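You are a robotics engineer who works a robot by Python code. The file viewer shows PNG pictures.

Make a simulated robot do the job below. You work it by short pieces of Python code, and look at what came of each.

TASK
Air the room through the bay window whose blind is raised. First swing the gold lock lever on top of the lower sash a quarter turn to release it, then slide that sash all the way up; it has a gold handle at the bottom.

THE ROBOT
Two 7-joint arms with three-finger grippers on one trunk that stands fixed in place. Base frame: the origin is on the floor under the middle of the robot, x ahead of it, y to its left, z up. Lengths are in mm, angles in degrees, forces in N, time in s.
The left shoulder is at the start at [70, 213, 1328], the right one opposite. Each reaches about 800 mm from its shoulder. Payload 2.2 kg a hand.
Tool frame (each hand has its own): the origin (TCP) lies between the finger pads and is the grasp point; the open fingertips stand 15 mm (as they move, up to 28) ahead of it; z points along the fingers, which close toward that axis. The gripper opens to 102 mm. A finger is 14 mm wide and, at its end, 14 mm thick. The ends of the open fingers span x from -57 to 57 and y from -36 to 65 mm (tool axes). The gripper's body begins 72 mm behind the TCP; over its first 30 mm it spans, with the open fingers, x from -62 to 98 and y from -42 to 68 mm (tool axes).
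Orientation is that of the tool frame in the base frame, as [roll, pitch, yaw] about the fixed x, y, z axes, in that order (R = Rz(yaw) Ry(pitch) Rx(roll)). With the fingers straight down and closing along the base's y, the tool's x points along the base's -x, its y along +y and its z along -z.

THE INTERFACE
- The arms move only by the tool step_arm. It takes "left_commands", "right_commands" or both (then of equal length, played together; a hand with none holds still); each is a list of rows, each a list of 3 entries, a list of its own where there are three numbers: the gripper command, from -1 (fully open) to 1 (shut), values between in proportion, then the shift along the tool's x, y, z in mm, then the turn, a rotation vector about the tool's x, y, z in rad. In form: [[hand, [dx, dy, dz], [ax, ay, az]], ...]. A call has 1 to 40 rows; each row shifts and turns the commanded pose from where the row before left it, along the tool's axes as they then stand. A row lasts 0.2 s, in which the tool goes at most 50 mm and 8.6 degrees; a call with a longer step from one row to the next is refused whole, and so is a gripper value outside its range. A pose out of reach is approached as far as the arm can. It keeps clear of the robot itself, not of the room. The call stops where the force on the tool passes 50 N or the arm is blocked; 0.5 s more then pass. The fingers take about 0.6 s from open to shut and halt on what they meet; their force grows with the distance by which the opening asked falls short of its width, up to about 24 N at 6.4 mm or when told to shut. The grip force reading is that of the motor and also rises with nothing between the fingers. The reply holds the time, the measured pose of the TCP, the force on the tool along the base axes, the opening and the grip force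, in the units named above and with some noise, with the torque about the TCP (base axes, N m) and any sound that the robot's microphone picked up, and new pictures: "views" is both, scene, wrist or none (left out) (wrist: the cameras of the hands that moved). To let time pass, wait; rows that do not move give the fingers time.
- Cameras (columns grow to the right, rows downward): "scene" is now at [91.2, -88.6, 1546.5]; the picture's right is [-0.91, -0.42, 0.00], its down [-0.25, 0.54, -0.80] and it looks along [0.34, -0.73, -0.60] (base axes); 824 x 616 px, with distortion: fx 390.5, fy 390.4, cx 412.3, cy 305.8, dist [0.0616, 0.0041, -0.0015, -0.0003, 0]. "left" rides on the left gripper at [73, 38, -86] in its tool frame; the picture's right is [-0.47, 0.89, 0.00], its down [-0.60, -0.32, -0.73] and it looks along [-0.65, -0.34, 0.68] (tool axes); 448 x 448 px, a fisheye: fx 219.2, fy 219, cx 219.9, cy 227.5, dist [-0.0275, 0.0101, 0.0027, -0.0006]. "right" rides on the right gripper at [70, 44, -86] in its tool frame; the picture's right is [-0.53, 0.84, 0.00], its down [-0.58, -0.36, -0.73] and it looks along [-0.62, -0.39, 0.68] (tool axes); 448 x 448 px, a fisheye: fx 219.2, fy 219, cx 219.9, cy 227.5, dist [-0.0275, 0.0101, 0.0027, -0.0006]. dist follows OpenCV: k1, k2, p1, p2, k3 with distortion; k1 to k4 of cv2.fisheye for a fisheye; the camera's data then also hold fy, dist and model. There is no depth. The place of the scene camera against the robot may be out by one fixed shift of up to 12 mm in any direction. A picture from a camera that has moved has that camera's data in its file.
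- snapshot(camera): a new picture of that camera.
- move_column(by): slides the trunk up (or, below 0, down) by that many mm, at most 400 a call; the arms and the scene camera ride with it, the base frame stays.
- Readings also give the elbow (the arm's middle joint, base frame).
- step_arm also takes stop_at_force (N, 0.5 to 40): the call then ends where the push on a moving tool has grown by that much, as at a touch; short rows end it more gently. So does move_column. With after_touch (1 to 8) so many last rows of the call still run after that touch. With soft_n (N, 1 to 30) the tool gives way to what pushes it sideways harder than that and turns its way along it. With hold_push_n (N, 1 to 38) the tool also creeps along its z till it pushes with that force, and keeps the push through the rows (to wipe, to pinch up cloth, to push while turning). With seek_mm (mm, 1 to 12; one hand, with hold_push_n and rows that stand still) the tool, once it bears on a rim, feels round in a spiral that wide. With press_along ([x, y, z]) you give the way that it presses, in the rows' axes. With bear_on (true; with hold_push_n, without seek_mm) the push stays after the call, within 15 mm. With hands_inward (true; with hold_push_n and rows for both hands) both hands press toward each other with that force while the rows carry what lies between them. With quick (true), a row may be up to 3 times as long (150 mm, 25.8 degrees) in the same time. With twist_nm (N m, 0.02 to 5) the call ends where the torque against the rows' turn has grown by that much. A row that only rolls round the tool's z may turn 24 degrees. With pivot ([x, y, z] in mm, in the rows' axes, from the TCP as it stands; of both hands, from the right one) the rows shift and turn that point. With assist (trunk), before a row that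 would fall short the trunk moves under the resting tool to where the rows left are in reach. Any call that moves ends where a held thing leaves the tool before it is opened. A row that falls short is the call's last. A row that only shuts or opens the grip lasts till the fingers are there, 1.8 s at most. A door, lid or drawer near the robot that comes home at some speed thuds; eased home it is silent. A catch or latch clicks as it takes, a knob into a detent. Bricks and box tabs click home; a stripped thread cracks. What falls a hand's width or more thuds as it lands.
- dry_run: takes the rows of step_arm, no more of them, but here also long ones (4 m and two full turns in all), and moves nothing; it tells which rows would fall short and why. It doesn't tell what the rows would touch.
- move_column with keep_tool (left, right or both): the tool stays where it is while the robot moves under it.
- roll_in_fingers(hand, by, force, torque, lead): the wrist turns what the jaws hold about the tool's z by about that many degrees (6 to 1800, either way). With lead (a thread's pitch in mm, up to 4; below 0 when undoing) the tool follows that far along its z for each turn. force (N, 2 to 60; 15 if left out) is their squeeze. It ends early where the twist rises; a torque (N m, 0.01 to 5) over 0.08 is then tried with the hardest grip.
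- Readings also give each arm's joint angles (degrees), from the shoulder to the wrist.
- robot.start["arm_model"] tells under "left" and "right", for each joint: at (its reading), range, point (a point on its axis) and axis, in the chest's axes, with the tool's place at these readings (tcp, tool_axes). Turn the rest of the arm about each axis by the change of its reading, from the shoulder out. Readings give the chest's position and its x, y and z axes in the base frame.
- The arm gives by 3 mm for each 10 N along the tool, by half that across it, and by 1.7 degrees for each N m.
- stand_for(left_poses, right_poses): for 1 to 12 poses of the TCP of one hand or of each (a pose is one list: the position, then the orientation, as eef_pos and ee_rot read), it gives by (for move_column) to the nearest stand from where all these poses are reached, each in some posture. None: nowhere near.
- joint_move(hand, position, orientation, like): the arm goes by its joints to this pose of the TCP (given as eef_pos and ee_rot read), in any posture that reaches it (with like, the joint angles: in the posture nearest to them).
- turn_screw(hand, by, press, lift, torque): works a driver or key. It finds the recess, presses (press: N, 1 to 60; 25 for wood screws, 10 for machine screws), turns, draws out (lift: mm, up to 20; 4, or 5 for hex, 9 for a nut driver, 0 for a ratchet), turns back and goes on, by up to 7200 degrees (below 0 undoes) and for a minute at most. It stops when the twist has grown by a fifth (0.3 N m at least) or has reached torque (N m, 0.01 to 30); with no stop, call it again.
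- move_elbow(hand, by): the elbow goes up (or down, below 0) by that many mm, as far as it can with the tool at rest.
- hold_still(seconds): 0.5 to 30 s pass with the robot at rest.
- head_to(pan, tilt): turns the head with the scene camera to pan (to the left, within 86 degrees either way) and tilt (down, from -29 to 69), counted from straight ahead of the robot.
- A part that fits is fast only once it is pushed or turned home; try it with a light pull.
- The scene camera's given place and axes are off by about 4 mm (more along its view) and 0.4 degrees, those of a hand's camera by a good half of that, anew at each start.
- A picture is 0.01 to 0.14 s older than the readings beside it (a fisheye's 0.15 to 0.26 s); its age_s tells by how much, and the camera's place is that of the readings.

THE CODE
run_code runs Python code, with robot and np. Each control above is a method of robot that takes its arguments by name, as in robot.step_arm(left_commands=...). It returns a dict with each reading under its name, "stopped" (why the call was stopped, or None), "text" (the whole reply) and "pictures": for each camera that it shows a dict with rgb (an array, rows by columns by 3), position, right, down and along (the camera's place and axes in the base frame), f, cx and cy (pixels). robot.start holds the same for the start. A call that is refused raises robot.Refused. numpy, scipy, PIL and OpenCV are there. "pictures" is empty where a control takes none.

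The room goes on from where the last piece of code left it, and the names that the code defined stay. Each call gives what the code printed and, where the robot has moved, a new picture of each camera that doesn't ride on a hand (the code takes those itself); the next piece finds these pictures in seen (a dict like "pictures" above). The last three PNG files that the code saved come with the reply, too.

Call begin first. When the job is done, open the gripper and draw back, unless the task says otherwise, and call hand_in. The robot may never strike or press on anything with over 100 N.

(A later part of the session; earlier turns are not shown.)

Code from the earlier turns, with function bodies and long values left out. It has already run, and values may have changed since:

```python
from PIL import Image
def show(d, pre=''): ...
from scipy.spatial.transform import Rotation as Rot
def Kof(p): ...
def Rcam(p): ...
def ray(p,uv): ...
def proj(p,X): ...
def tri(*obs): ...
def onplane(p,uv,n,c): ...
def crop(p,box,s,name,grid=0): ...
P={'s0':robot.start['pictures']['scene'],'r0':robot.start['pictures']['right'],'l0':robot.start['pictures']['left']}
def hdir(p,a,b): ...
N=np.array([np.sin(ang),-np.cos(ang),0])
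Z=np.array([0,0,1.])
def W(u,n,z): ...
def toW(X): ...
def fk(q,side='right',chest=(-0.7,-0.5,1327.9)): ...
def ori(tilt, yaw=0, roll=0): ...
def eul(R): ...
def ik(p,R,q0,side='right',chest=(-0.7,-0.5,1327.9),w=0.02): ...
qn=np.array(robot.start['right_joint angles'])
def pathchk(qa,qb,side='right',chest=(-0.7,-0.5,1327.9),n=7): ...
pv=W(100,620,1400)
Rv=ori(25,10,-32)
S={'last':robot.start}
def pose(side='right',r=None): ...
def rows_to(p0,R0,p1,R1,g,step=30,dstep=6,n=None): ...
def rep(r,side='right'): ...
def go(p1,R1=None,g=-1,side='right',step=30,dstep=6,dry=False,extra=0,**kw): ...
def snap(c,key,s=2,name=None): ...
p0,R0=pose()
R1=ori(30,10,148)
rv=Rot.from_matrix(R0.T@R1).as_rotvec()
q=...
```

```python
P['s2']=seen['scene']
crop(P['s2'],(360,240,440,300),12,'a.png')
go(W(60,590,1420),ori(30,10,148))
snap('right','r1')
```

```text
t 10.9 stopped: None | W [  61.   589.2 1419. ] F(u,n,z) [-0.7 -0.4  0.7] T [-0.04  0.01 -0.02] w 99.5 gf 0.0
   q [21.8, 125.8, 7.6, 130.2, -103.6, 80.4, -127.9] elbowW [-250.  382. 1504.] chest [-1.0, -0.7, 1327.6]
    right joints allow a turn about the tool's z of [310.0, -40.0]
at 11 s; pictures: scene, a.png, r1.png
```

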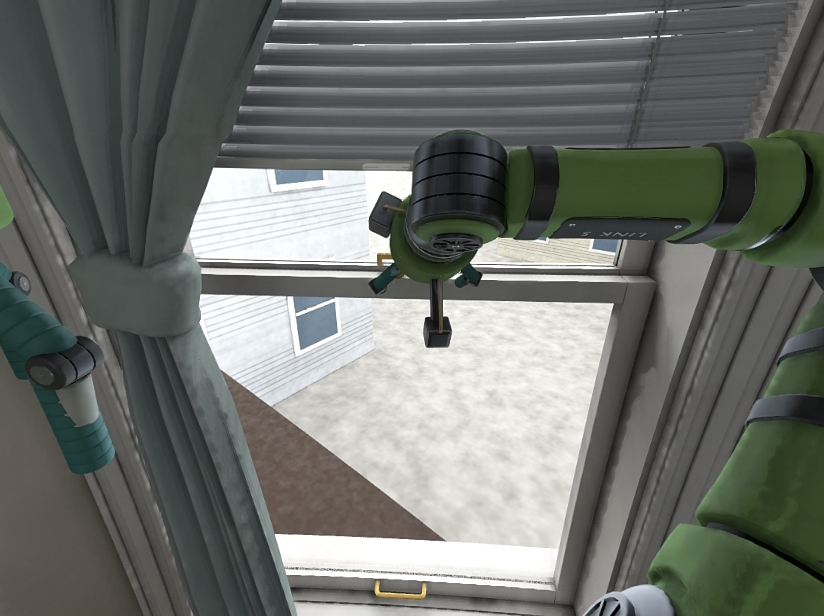

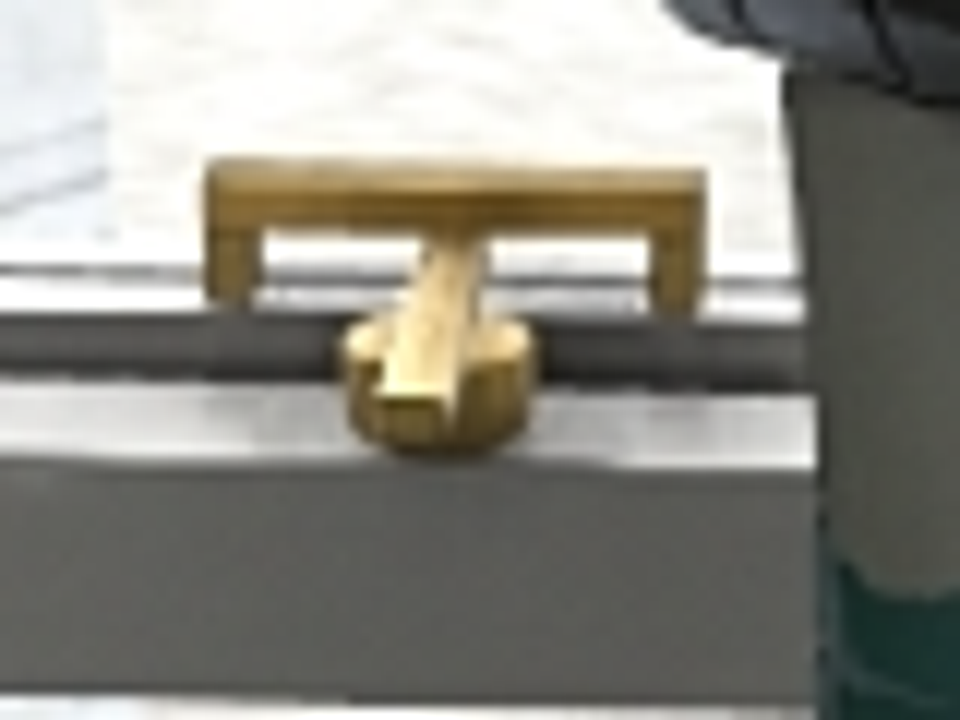

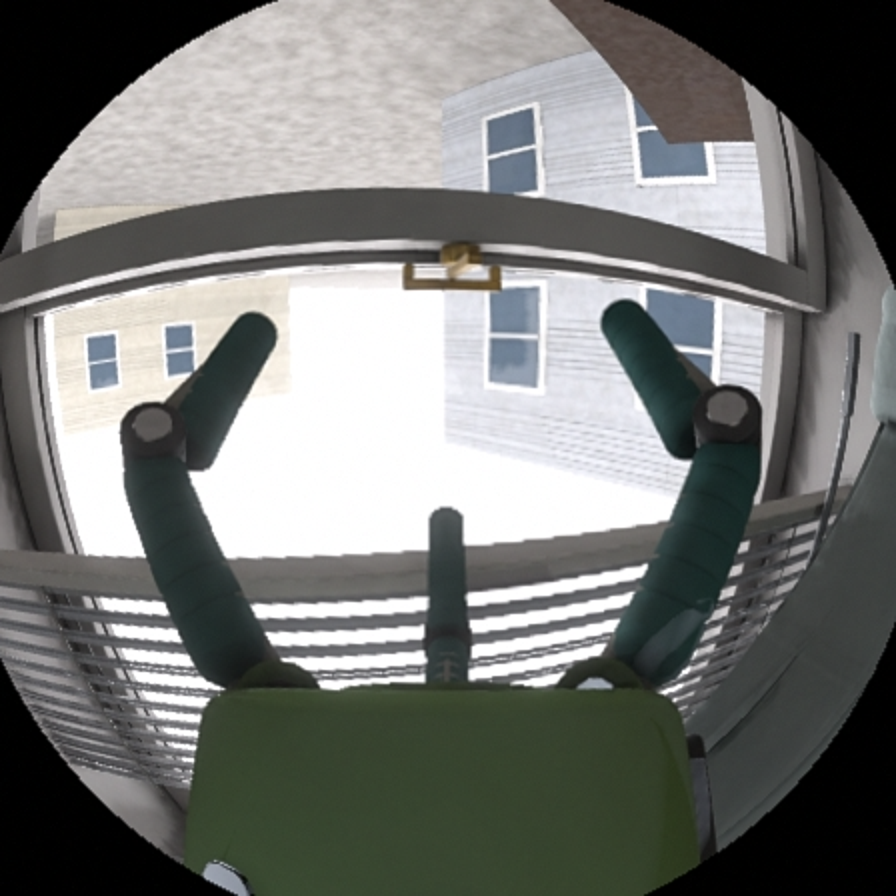

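```python
rep(robot.step_arm(right_commands=[[-1,[0,0,0],[0,0,np.radians(15)]]]*12))
go(W(90,670,1385),ori(20,10,-30))
snap('right','r2')
```

```text
t 13.9 stopped: None | W [  61.2  590.8 1421.2] F(u,n,z) [-0.5 -0.2  0.5] T [-0.02 -0.03 -0.01] w 99.5 gf 0.1
   q [14.5, 112.1, 21.9, 129.9, -109.0, 94.8, 47.5] elbowW [-241.  429. 1454.] chest [-0.7, -0.8, 1327.6]
    right joints allow a turn about the tool's z of [130.0, -220.0]
t 15.4 stopped: None | W [  89.4  670.3 1384. ] F(u,n,z) [-0.6  0.5 -0.7] T [ 0.02 -0.02  0.03] w 99.5 gf 0.1
   q [2.3, 109.0, 14.7, 125.7, -134.4, 83.0, 54.8] elbowW [-225.  452. 1434.] chest [-1.1, -0.5, 1327.6]
    right joints allow a turn about the tool's z of [120.0, -250.0]
at 15 s; pictures: scene, r2.png
```

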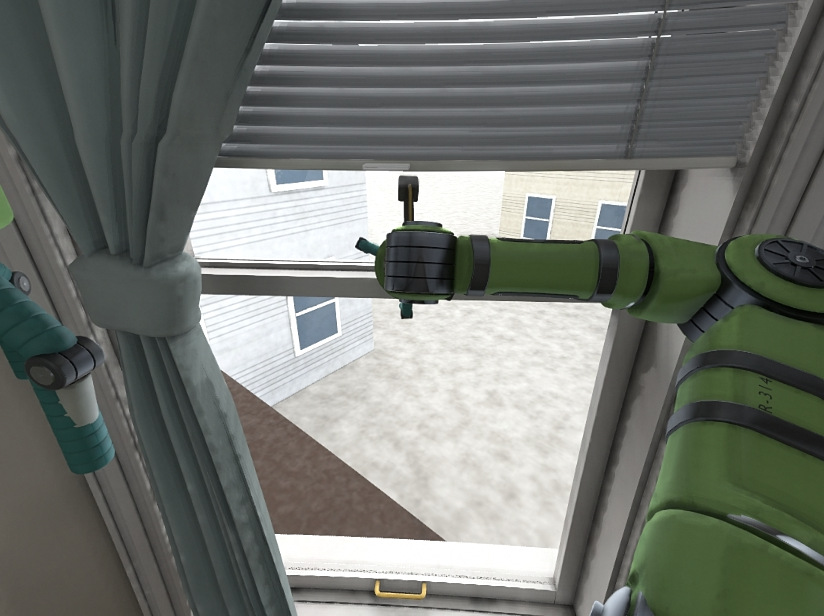

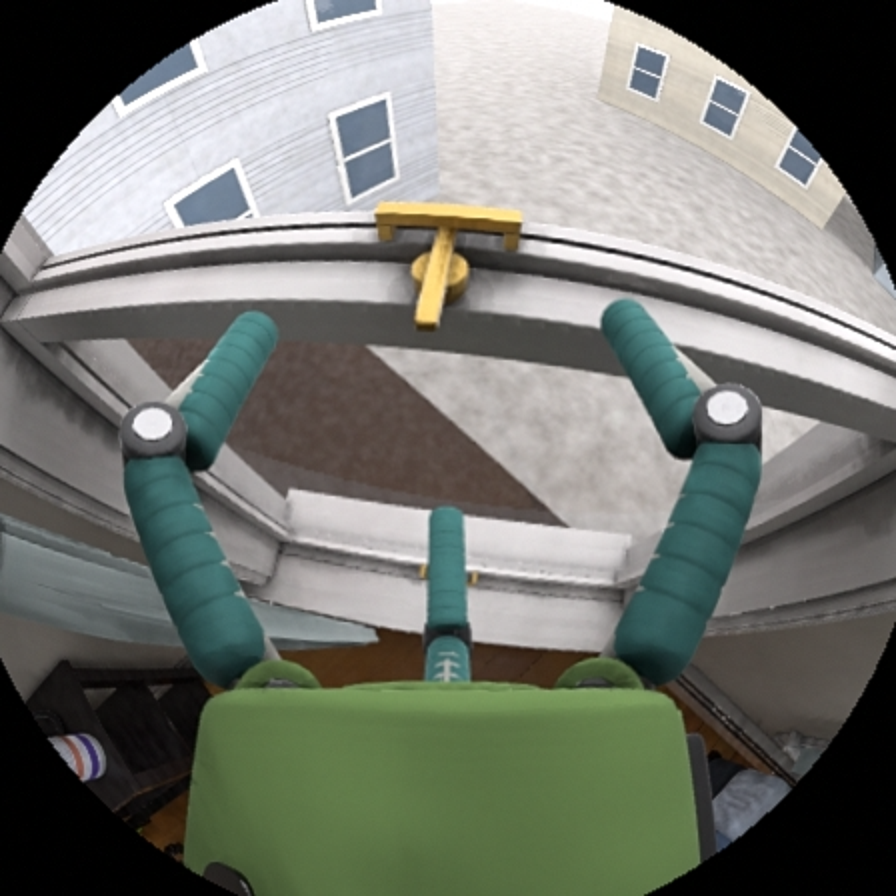

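```python
crop(P['r2'],(180,90,270,180),10,'a.png')
crop(P['r1'],(195,110,255,155),15,'b.png')
```

```text
at 15 s; pictures: a.png, b.png
```

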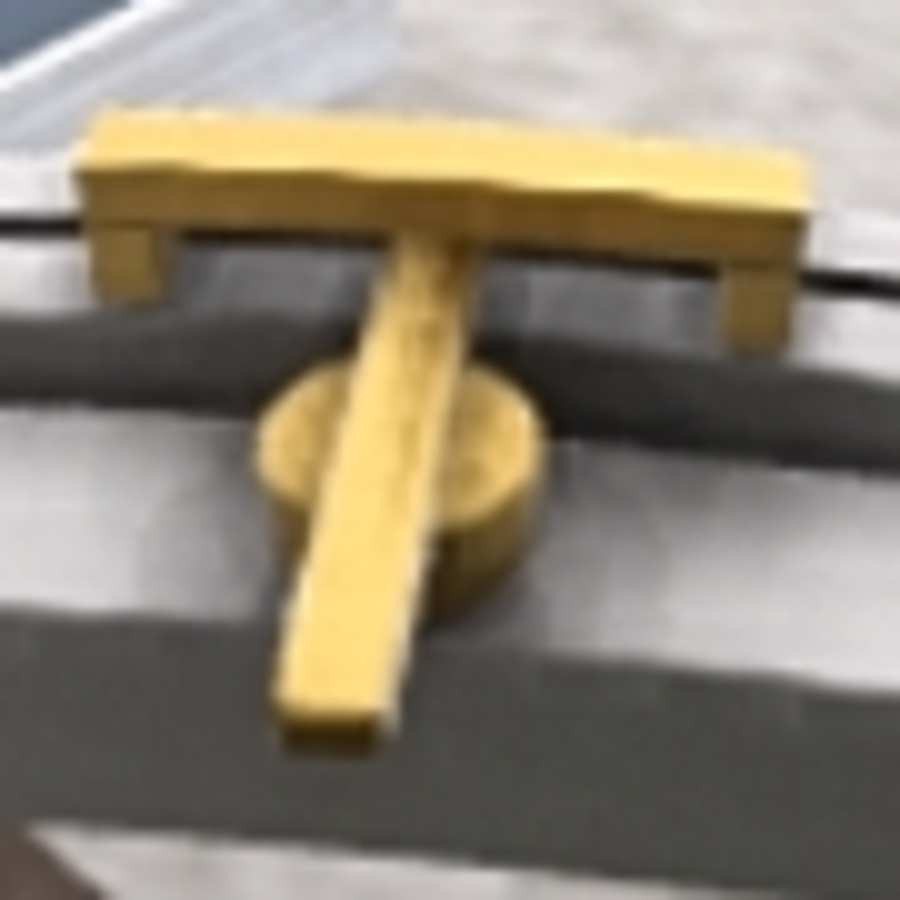

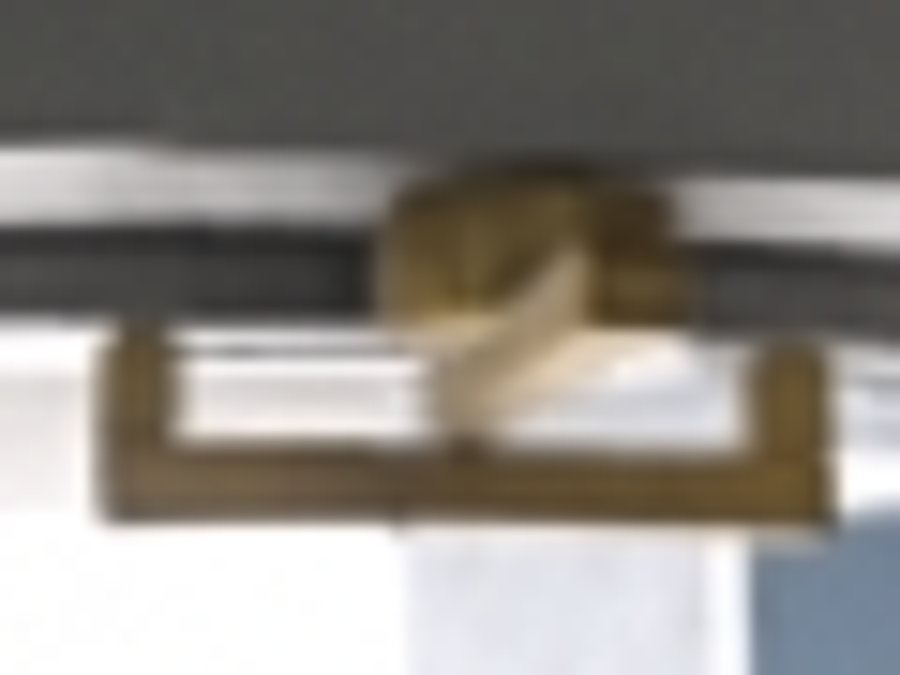

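```python
def cp(o,s,X,Y): return (o[0]+X/s-0.5,o[1]+Y/s-0.5)
a=lambda X,Y:(P['r2'],cp((180,90),10,X,Y))
b=lambda X,Y:(P['r1'],cp((195,110),15,X,Y))
c=lambda X,Y:(P['s2'],cp((360,240),12,X,Y))
d=lambda X,Y:(P['s1'],cp((0,120),8,X,Y))
def T(*o):
    X,e=tri(*o); return toW(X).round(1),e
print('keeper L top front',T(a(77,172),b(835,525)),T(a(77,172),b(835,525),c(205,188)))
print('keeper R top front',T(a(812,212),b(100,520)),T(a(812,212),b(100,520),c(706,198)))
print('tip top centre',T(a(333,712),b(630,325)),T(a(333,712),b(630,325),c(413,395),d(235,476)))
print('hub top centre',T(a(400,442),b(540,330)),T(a(400,442),b(540,330),c(440,340)))
for z in [1318,1322,1326]:
  print(z,'rail front',[toW(onplane(*a(X,Y),Z,z)).round(1) for X,Y in [(10,608),(890,690)]],'rail back',[toW(onplane(*a(X,Y),Z,z)).round(1) for X,Y in [(10,402),(890,478)]])
  print('   r1 front',[toW(onplane(*b(X,Y),Z,z)).round(1) for X,Y in [(10,150),(890,178)]], 's2',[toW(onplane(*c(X,Y),Z,z)).round(1) for X,Y in [(10,455),(800,470)]])
```

```text
keeper L top front (array([ 143. ,  794.4, 1363.2]), [1.1, 1.1]) (array([ 145. ,  796.9, 1359.9]), [2.4, 3.1, 4.6])
keeper R top front (array([  70.4,  795.1, 1363.9]), [0.6, 0.6]) (array([  71.2,  795.6, 1360.9]), [2.7, 2.8, 5.1])
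tip top centre (array([ 106.4,  732.7, 1352.9]), [0.9, 0.9]) (array([ 108.7,  735. , 1348.7]), [2.7, 3.8, 2.6, 2.9])
hub top centre (array([ 107.7,  772. , 1347.8]), [1.3, 1.3]) (array([ 108.8,  773.8, 1344.7]), [2.4, 2.8, 4.0])
1318 rail front [array([ 150.7,  773.9, 1318. ]), array([  55.9,  774.4, 1318. ])] rail back [array([ 160.3,  808.3, 1318. ]), array([  56.5,  807.9, 1318. ])]
   r1 front [array([  65.2,  835.2, 1318. ]), array([ 164.1,  834.5, 1318. ])] s2 [array([ 175.9,  783.1, 1318. ]), array([  58.2,  783.7, 1318. ])]
1322 rail front [array([ 149. ,  770.3, 1322. ]), array([  56.3,  770.7, 1322. ])] rail back [array([ 158.3,  803.9, 1322. ]), array([  57. ,  803.5, 1322. ])]
   r1 front [array([  63.9,  815.8, 1322. ]), array([ 157.5,  815.1, 1322. ])] s2 [array([ 173.8,  772.7, 1322. ]), array([  58. ,  773.3, 1322. ])]
1326 rail front [array([ 147.3,  766.7, 1326. ]), array([  56.8,  767.1, 1326. ])] rail back [array([ 156.4,  799.5, 1326. ]), array([  57.5,  799.1, 1326. ])]
   r1 front [array([  62.6,  796.4, 1326. ]), array([ 150.9,  795.8, 1326. ])] s2 [array([ 171.7,  762.2, 1326. ]), array([  57.8,  762.9, 1326. ])]
at 15 s; pictures: none, as the robot has not moved
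```

```python
go(W(150,665,1375),ori(20,10,-30),g=1,extra=4)
snap('right','r3'); crop(P['r3'],(160,80,320,240),6,'a.png')
go(W(50,665,1375),ori(20,10,-30),g=1,extra=2)
snap('right','r4'); crop(P['r4'],(120,80,280,240),6,'b.png')
```

```text
t 17.0 stopped: None | W [ 150.3  665.2 1374.8] F(u,n,z) [-0.3  0.7 -0.4] T [0.01 0.03 0.03] w 0.0 gf 24.0
   q [-15.7, 122.7, 24.2, 120.8, -131.8, 79.1, 68.0] elbowW [-162.  454. 1487.] chest [-0.5, -0.4, 1327.6]
    right joints allow a turn about the tool's z of [120.0, -250.0]
t 18.8 stopped: None | W [  47.4  662.6 1375.5] F(u,n,z) [0.2 0.9 0. ] T [-0.03  0.   -0.01] w 0.0 gf 24.3
   q [16.8, 80.3, 17.0, 131.1, -145.7, 99.7, 30.3] elbowW [-219.  477. 1294.] chest [0.8, -0.1, 1328.4]
    right joints allow a turn about the tool's z of [170.0, -200.0]
at 19 s; pictures: scene, a.png, r4.png, b.png
```

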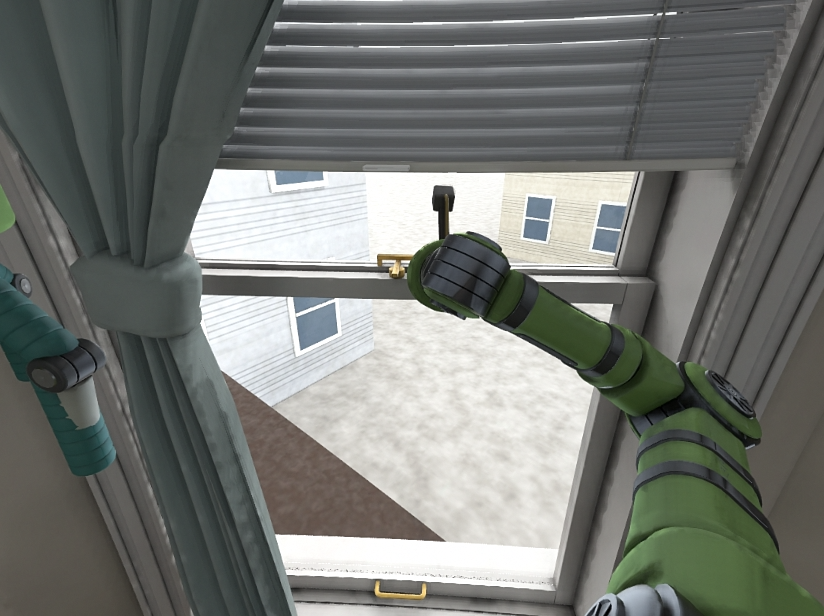

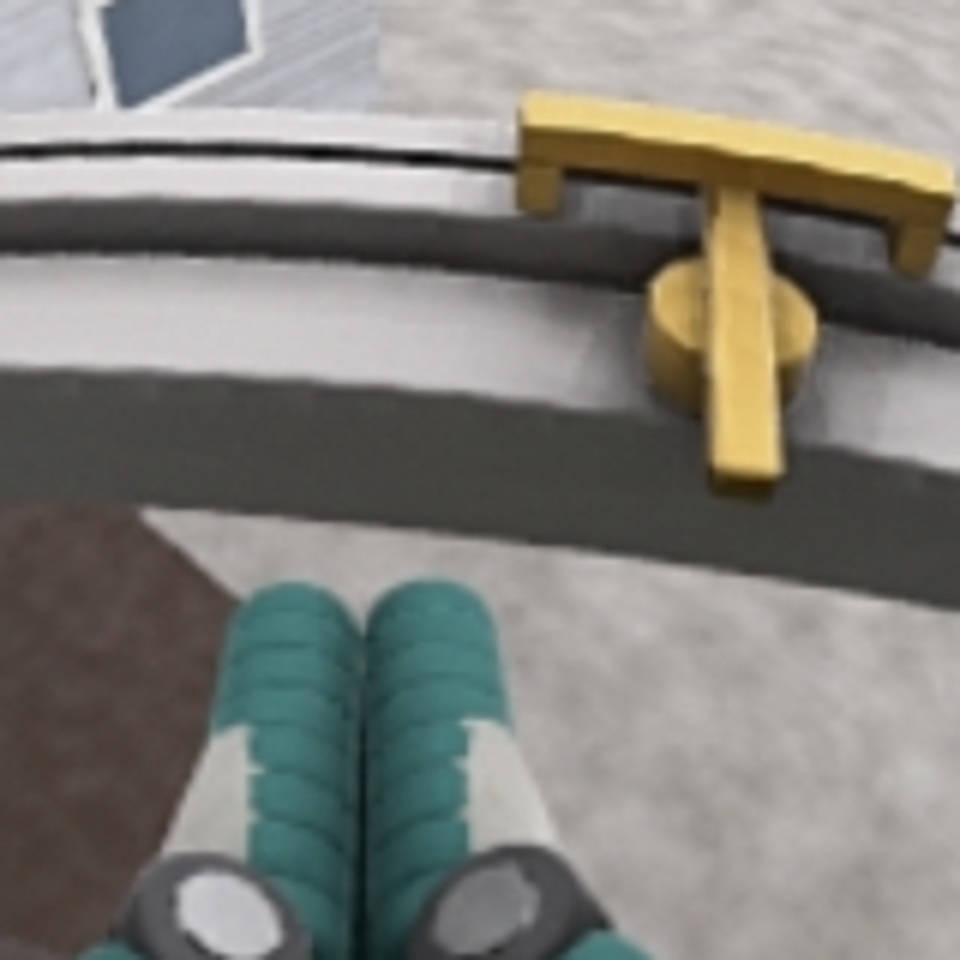

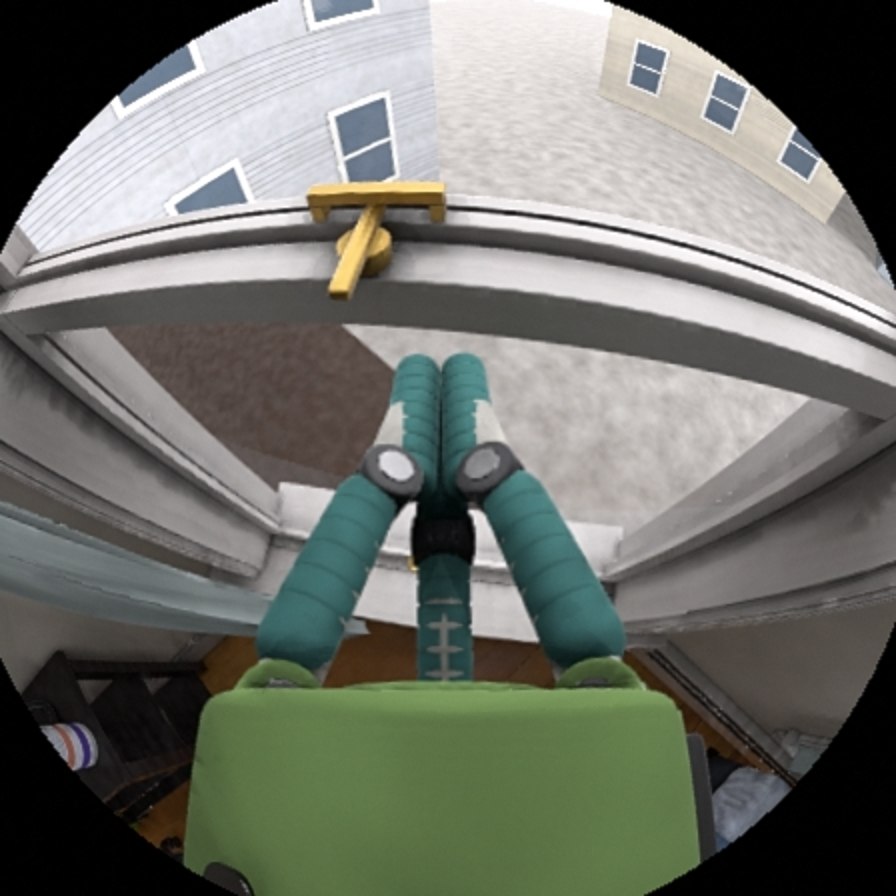

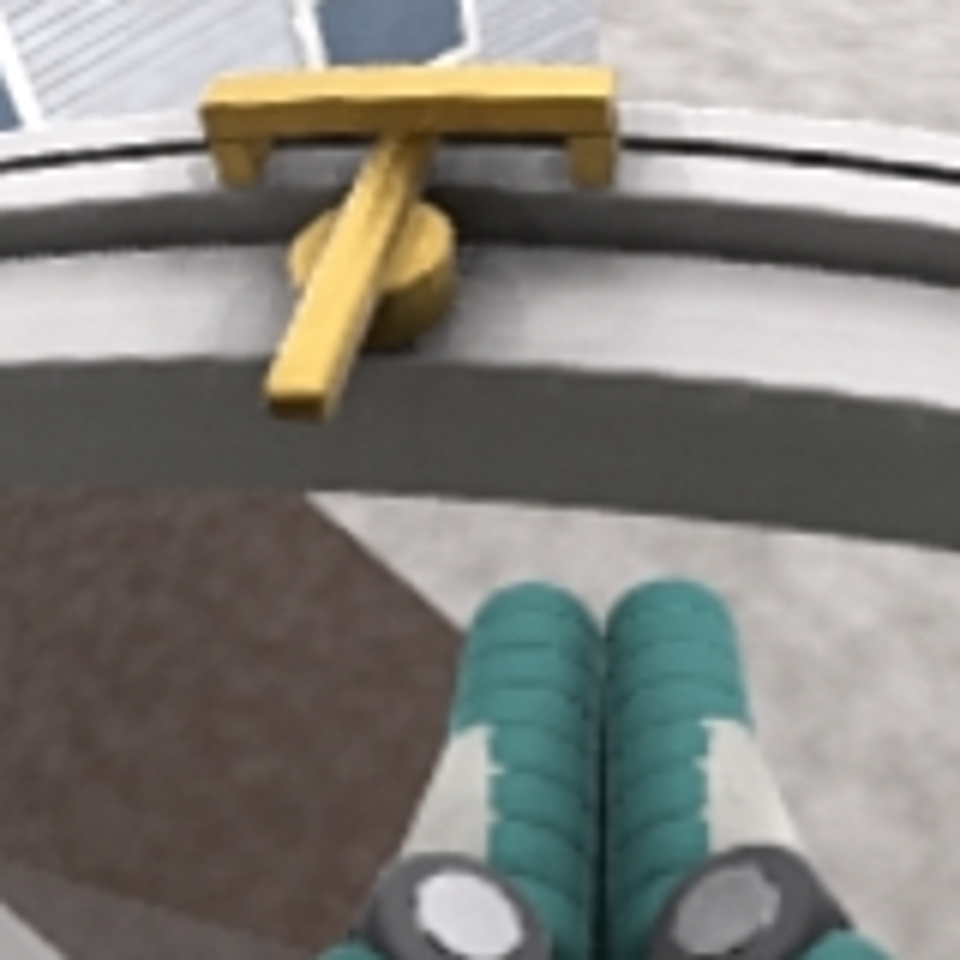

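```python
e_=lambda X,Y:(P['r3'],cp((160,80),6,X,Y))
f_=lambda X,Y:(P['r4'],cp((120,80),6,X,Y))
print('keeper L',T(e_(520,127),f_(200,104)),T(e_(520,127),f_(200,104),a(77,172),b(835,525)))
print('keeper R',T(e_(954,200),f_(615,98)),T(e_(954,200),f_(615,98),a(812,212),b(100,520)))
print('tip',T(e_(749,475),f_(296,392)),T(e_(749,475),f_(296,392),a(333,712),b(630,325)))
print('hub',T(e_(735,312),f_(372,248)),T(e_(735,312),f_(372,248),a(400,442),b(540,330)))
print('post L foot',T(e_(540,215),f_(240,186)), 'post R foot',T(e_(912,277),f_(592,184)))
for z in [1326,1330,1334]:
    print(z,[toW(onplane(*o,Z,z)).round(1) for o in [e_(100,370),e_(900,460),f_(100,360),f_(900,400),a(10,608),b(10,150)]])
p,R=pose()
o,dd=ray(*f_(605,600)); o=R.T@(o-p); dd=R.T@dd
for zz in [15,20,25,28]: print(o+dd*(zz-o[2])/dd[2])
o,dd=ray(*f_(670,578)); o=R.T@(o-p); dd=R.T@dd
for zz in [15,20,25,28]: print(o+dd*(zz-o[2])/dd[2])
```

```text
keeper L (array([ 146.9,  808. , 1354.7]), [0.9, 0.9]) (array([ 144.4,  799. , 1360.9]), [2.4, 2.5, 1.3, 2.3])
keeper R (array([  70.2,  810.5, 1353. ]), [0.8, 0.8]) (array([  70.8,  799.8, 1361. ]), [3.5, 2.5, 1.1, 2.4])
tip (array([ 108. ,  740.6, 1344.9]), [0.6, 0.6]) (array([ 107.1,  735.4, 1350.9]), [2.3, 2.0, 1.2, 1.9])
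hub (array([ 108.5,  782.4, 1339.1]), [0.3, 0.3]) (array([ 108. ,  775.2, 1345.6]), [1.9, 2.5, 1.1, 2.3])
post L foot (array([ 142.4,  805.7, 1336.3]), [0.3, 0.3]) post R foot (array([  74.4,  806.1, 1336.4]), [0.6, 0.6])
1326 [array([ 213.5,  766.3, 1326. ]), array([  77.8,  767.1, 1326. ]), array([ 160.4,  767.6, 1326. ]), array([  17.7,  768.4, 1326. ]), array([ 147.3,  766.7, 1326. ]), array([  62.6,  796.4, 1326. ])]
1330 [array([ 211.5,  762.3, 1330. ]), array([  79.3,  763.1, 1330. ]), array([ 157.2,  763.6, 1330. ]), array([  18.1,  764.4, 1330. ]), array([ 145.6,  763. , 1330. ]), array([  61.3,  777.1, 1330. ])]
1334 [array([ 209.5,  758.4, 1334. ]), array([  80.8,  759.1, 1334. ]), array([ 154. ,  759.6, 1334. ]), array([  18.6,  760.4, 1334. ]), array([ 143.9,  759.4, 1334. ]), array([  60.1,  757.7, 1334. ])]
[11.688  6.568 15.   ]
[ 8.789  4.755 20.   ]
[ 5.89   2.941 25.   ]
[ 4.151  1.854 28.   ]
[10.637 12.863 15.   ]
[ 7.686 11.364 20.   ]
[ 4.734  9.866 25.   ]
[ 2.964  8.966 28.   ]
at 19 s; pictures: none, as the robot has not moved
```

```python
rep(robot.hold_still(seconds=0.5))
snap('right','r5'); crop(P['r5'],(120,80,280,240),6,'b.png')
for k in ['r1','r2','r3','r4','r5']: print(k,toW(P[k]['position']),toW(P[k]['along']),toW(P[k]['right']))
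```

```text
t 19.3 stopped: None | W [  47.5  662.5 1375.7] F(u,n,z) [-1.1 -0.3  1. ] T [-0.01  0.01  0.  ] w 0.0 gf 24.0
   q [16.8, 80.3, 17.0, 131.1, -145.7, 99.6, 30.3] elbowW [-219.  477. 1294.] chest [0.8, 0.2, 1328.4]
r1 [  41.581  475.95  1392.2  ] [0.164 0.943 0.29 ] [ 0.985 -0.174  0.008]
r2 [  77.053  617.506 1490.5  ] [ 0.09   0.384 -0.919] [-0.987  0.156 -0.032]
r3 [ 136.588  612.714 1481.1  ] [ 0.098  0.385 -0.918] [-0.986  0.164 -0.037]
r4 [  35.787  612.237 1481.7  ] [ 0.1    0.377 -0.921] [-0.987  0.154 -0.044]
r5 [  35.827  612.017 1481.9  ] [ 0.1    0.377 -0.921] [-0.987  0.154 -0.044]
at 19 s; pictures: scene, r5.png, b.png
```

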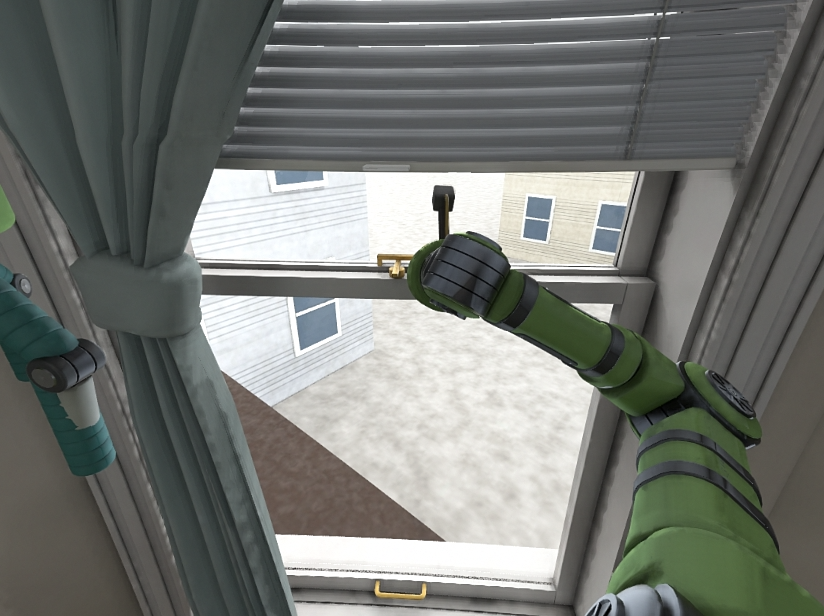

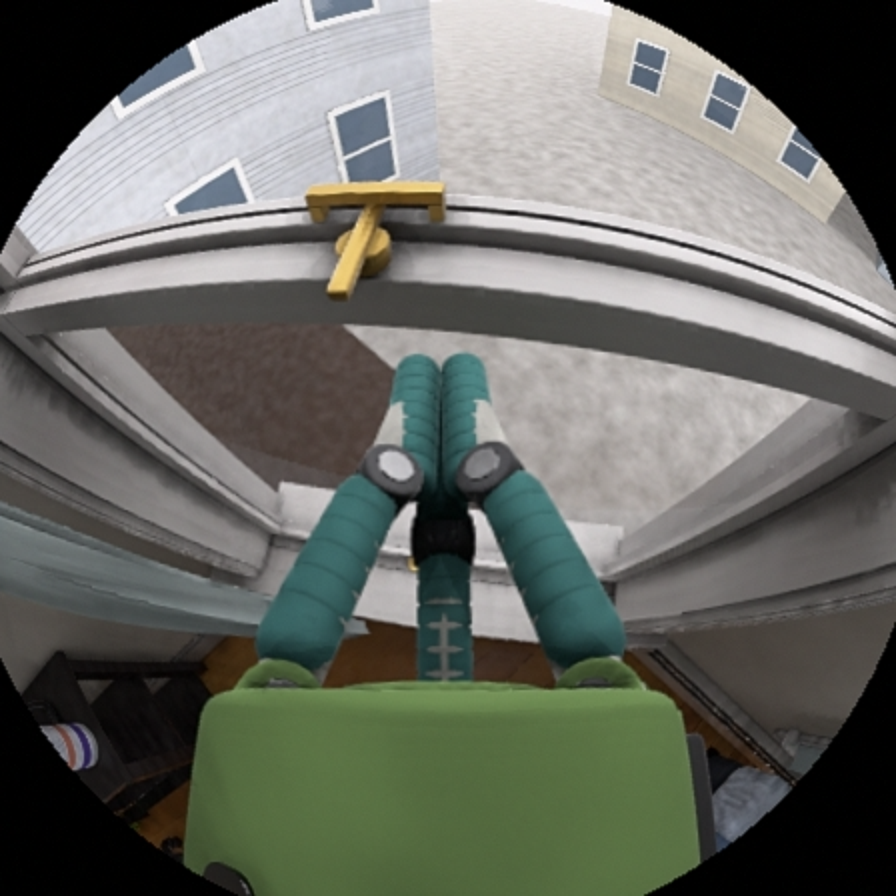

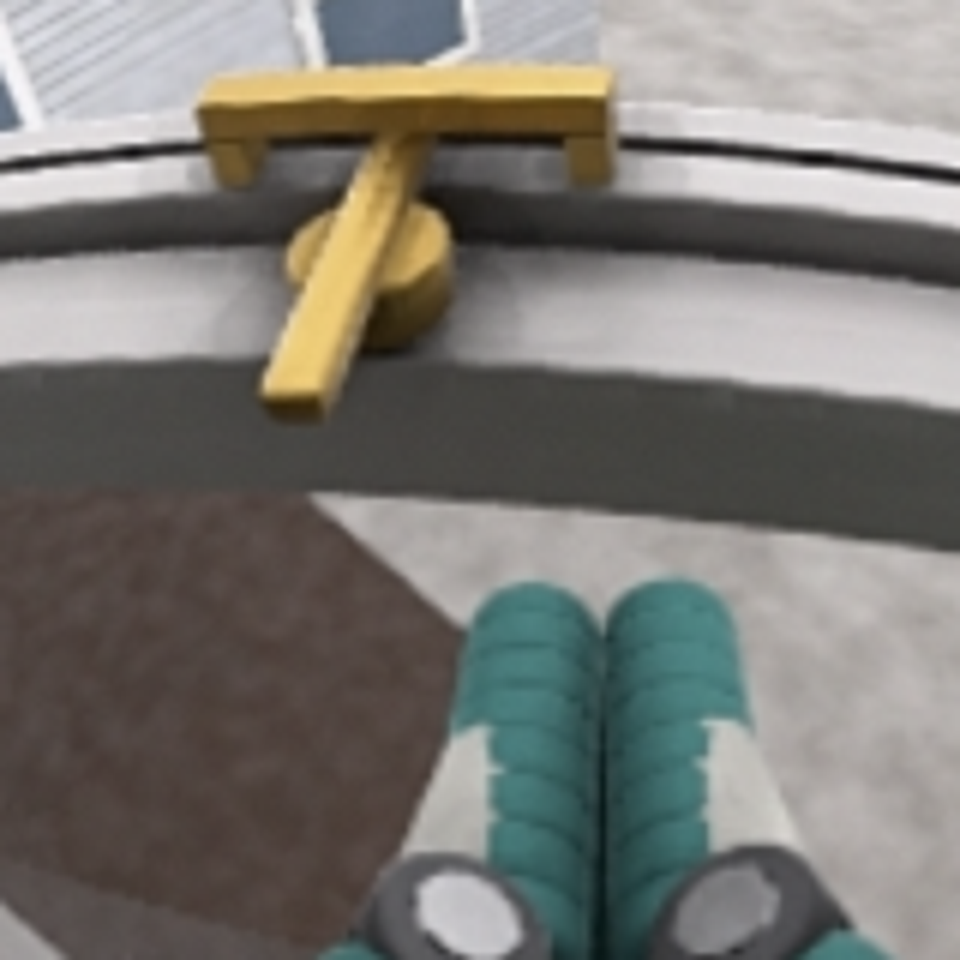

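```python
crop(P['r1'],(150,255,330,325),5,'a.png')
crop(P['s2'],(330,140,450,190),8,'b.png')
def line2(p1,uv1,p2,uv2):
    # intersection in (n,z) of two rays for an edge along U
    o1,d1=map(toW,ray(p1,uv1)); o2,d2=map(toW,ray(p2,uv2))
    s=np.linalg.solve(np.array([d1[1:],-d2[1:]]).T,(o2-o1)[1:]); return (o1+d1*s[0]).round(1)
print(line2(P['r1'],(200,278),P['s2'],(440,170)))
print(line2(P['r1'],(200,297),P['s2'],(440,160)))
print(line2(P['r1'],(200,287),P['s2'],(440,170)))
```

```text
[  55.2  680.4 1510.4]
[  52.9  664.  1523.9]
[  53.6  664.9 1512. ]
at 19 s; pictures: a.png, b.png
```

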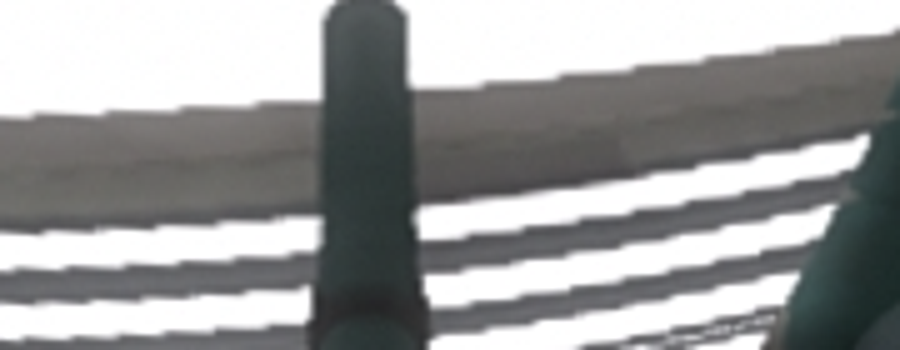

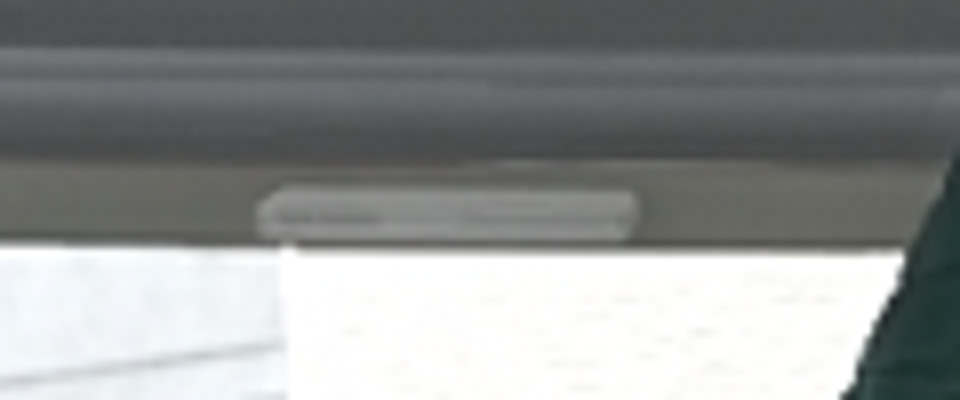

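```python
RL=ori(15,12,-30)
go(W(45,700,1366),RL,g=1,extra=1)
go(W(45,755,1366),RL,g=1,step=5,stop_at_force=4)
snap('right','r6')
go(W(45,755,1340),RL,g=1,step=1.5,stop_at_force=2.5)
snap('right','r7')
```

```text
t 20.5 stopped: None | W [  47.4  699.5 1364.9] F(u,n,z) [-0.2 -0.4 -0.7] T [-0.01 -0.01 -0.05] w 0.0 gf 23.9
   q [8.8, 70.4, 24.9, 127.3, -156.1, 89.3, 19.3] elbowW [-212.  469. 1244.] chest [0.3, 0.5, 1328.9]
    right joints allow a turn about the tool's z of [170.0, -200.0]
t 23.3 stopped: None | W [  46.1  755.3 1366.7] F(u,n,z) [0.4 0.  0.3] T [0.01 0.03 0.  ] w 0.0 gf 23.6
   q [12.9, 73.8, 19.0, 114.6, -154.1, 79.0, 18.3] elbowW [-212.  472. 1265.] chest [-1.5, -0.4, 1328.5]
    right joints allow a turn about the tool's z of [170.0, -200.0]
t 26.5 stopped: stopped in row 14 (right hand): the force on the tool changed by as much as was asked; the commanded pose now lies on the row's line, as far along as the tool got | W [  45.1  756.7 1351.1] F(u,n,z) [0.  0.3 0.7] T [0. 0. 0.] w 0.0 gf 24.3
   q [10.1, 70.9, 20.6, 115.7, -157.5, 78.4, 18.2] elbowW [-214.  468. 1247.] chest [-1.6, -0.1, 1328.4]
    right joints allow a turn about the tool's z of [170.0, -200.0]
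at 27 s; pictures: scene, r6.png, r7.png
```

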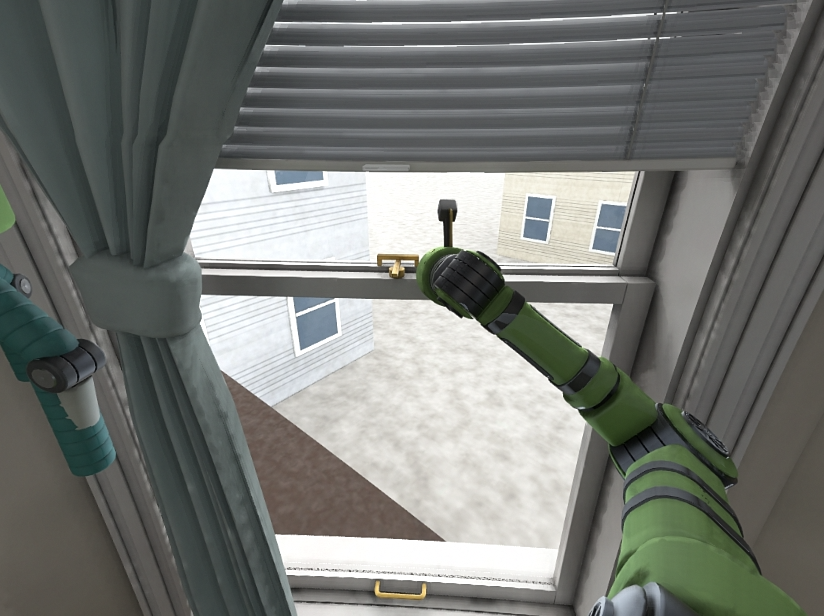

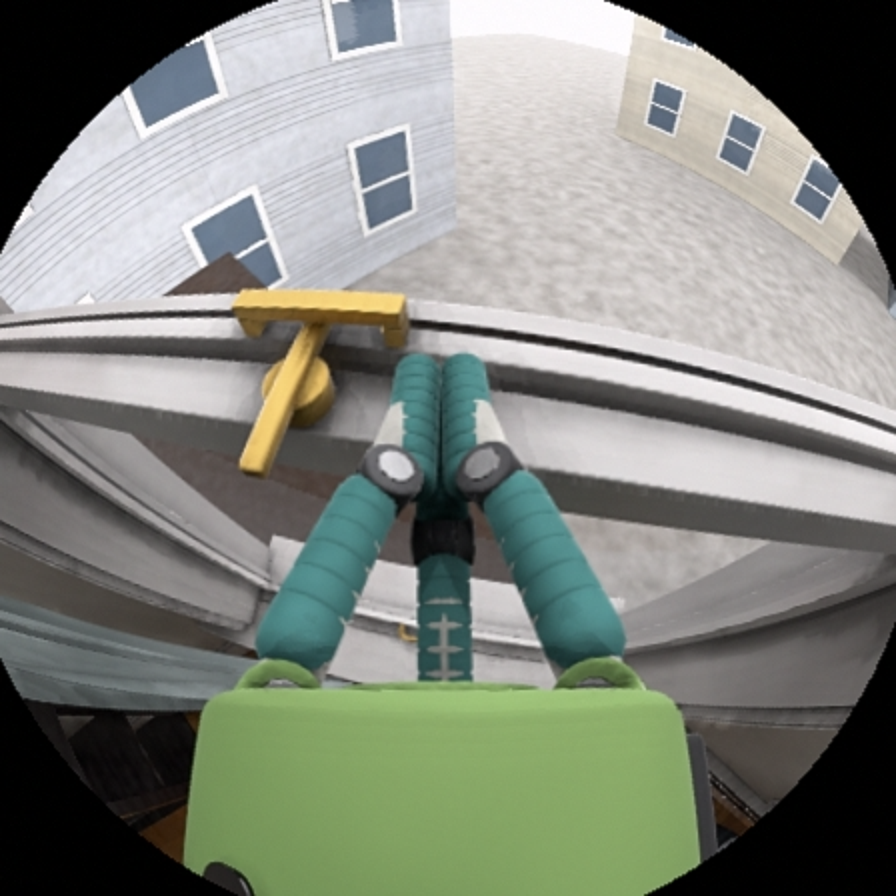

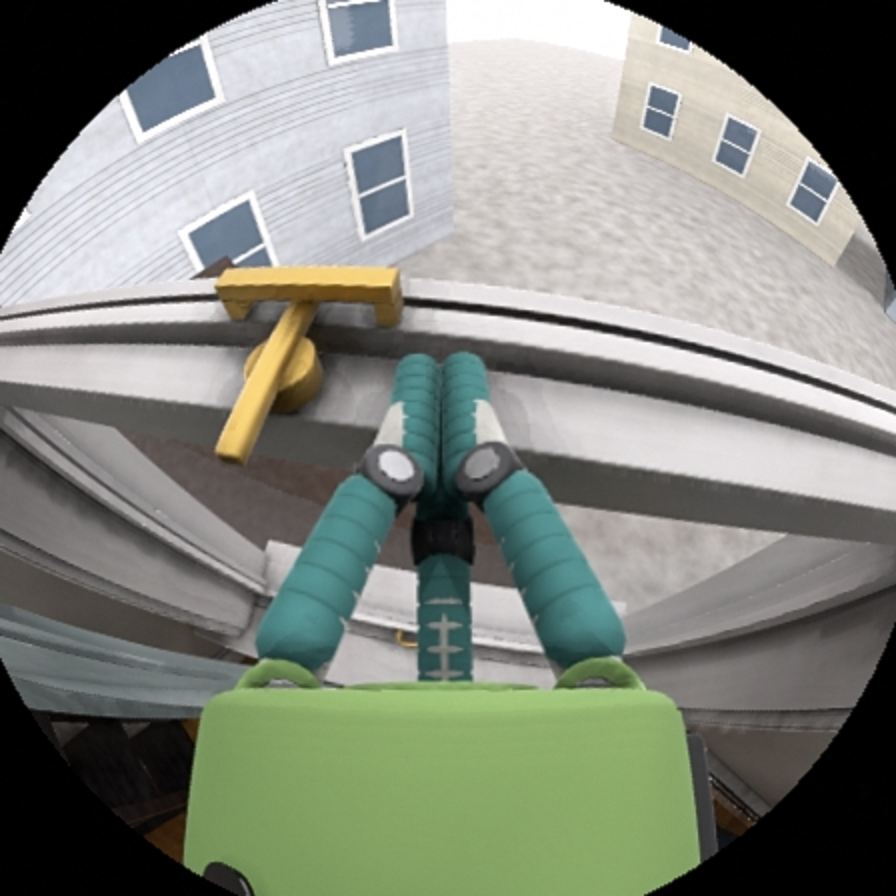

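```python
print('tip',T((P['r7'],(114.5,227)),(P['r6'],(126,234)),e_(749,475),f_(296,392),a(333,712)))
go(W(45,750,1359),RL,g=1,step=5)
go(W(78,729,1359),RL,g=1,step=8,extra=1)
snap('right','r8')
go(W(100,729,1359),RL,g=1,step=1.5,stop_at_force=7)
snap('right','r9')
```

```text
tip (array([ 108.1,  740.3, 1345.5]), [0.4, 2.1, 0.9, 0.5, 1.3])
t 27.6 stopped: None | W [  44.1  750.  1358.4] F(u,n,z) [-0.8  0.3 -0.6] T [ 0.01 -0.03  0.  ] w 0.0 gf 24.1
   q [10.7, 71.6, 20.9, 116.8, -156.6, 80.0, 18.3] elbowW [-211.  470. 1252.] chest [-1.5, -0.2, 1328.5]
    right joints allow a turn about the tool's z of [170.0, -200.0]
t 29.1 stopped: None | W [  78.1  729.5 1357.9] F(u,n,z) [-0.4 -0.2  0. ] T [-0.02  0.02  0.02] w 0.0 gf 24.2
   q [24.6, 77.1, 1.2, 119.2, -156.9, 83.7, 27.8] elbowW [-206.  482. 1278.] chest [-1.6, -0.2, 1328.2]
    right joints allow a turn about the tool's z of [160.0, -210.0]
t 32.7 stopped: stopped in row 15 (right hand): the force on the tool changed by as much as was asked; the commanded pose now lies on the row's line, as far along as the tool got | W [  92.6  727.9 1359.2] F(u,n,z) [-1.   0.  -0.8] T [-0.01 -0.04 -0.04] w 0.0 gf 24.1
   q [35.2, 72.5, -7.3, 117.8, -159.3, 87.0, 25.5] elbowW [-184.  487. 1271.] chest [-1.2, 0.5, 1328.6]
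    right joints allow a turn about the tool's z of [150.0, -210.0]
at 33 s; pictures: scene, r8.png, r9.png
```

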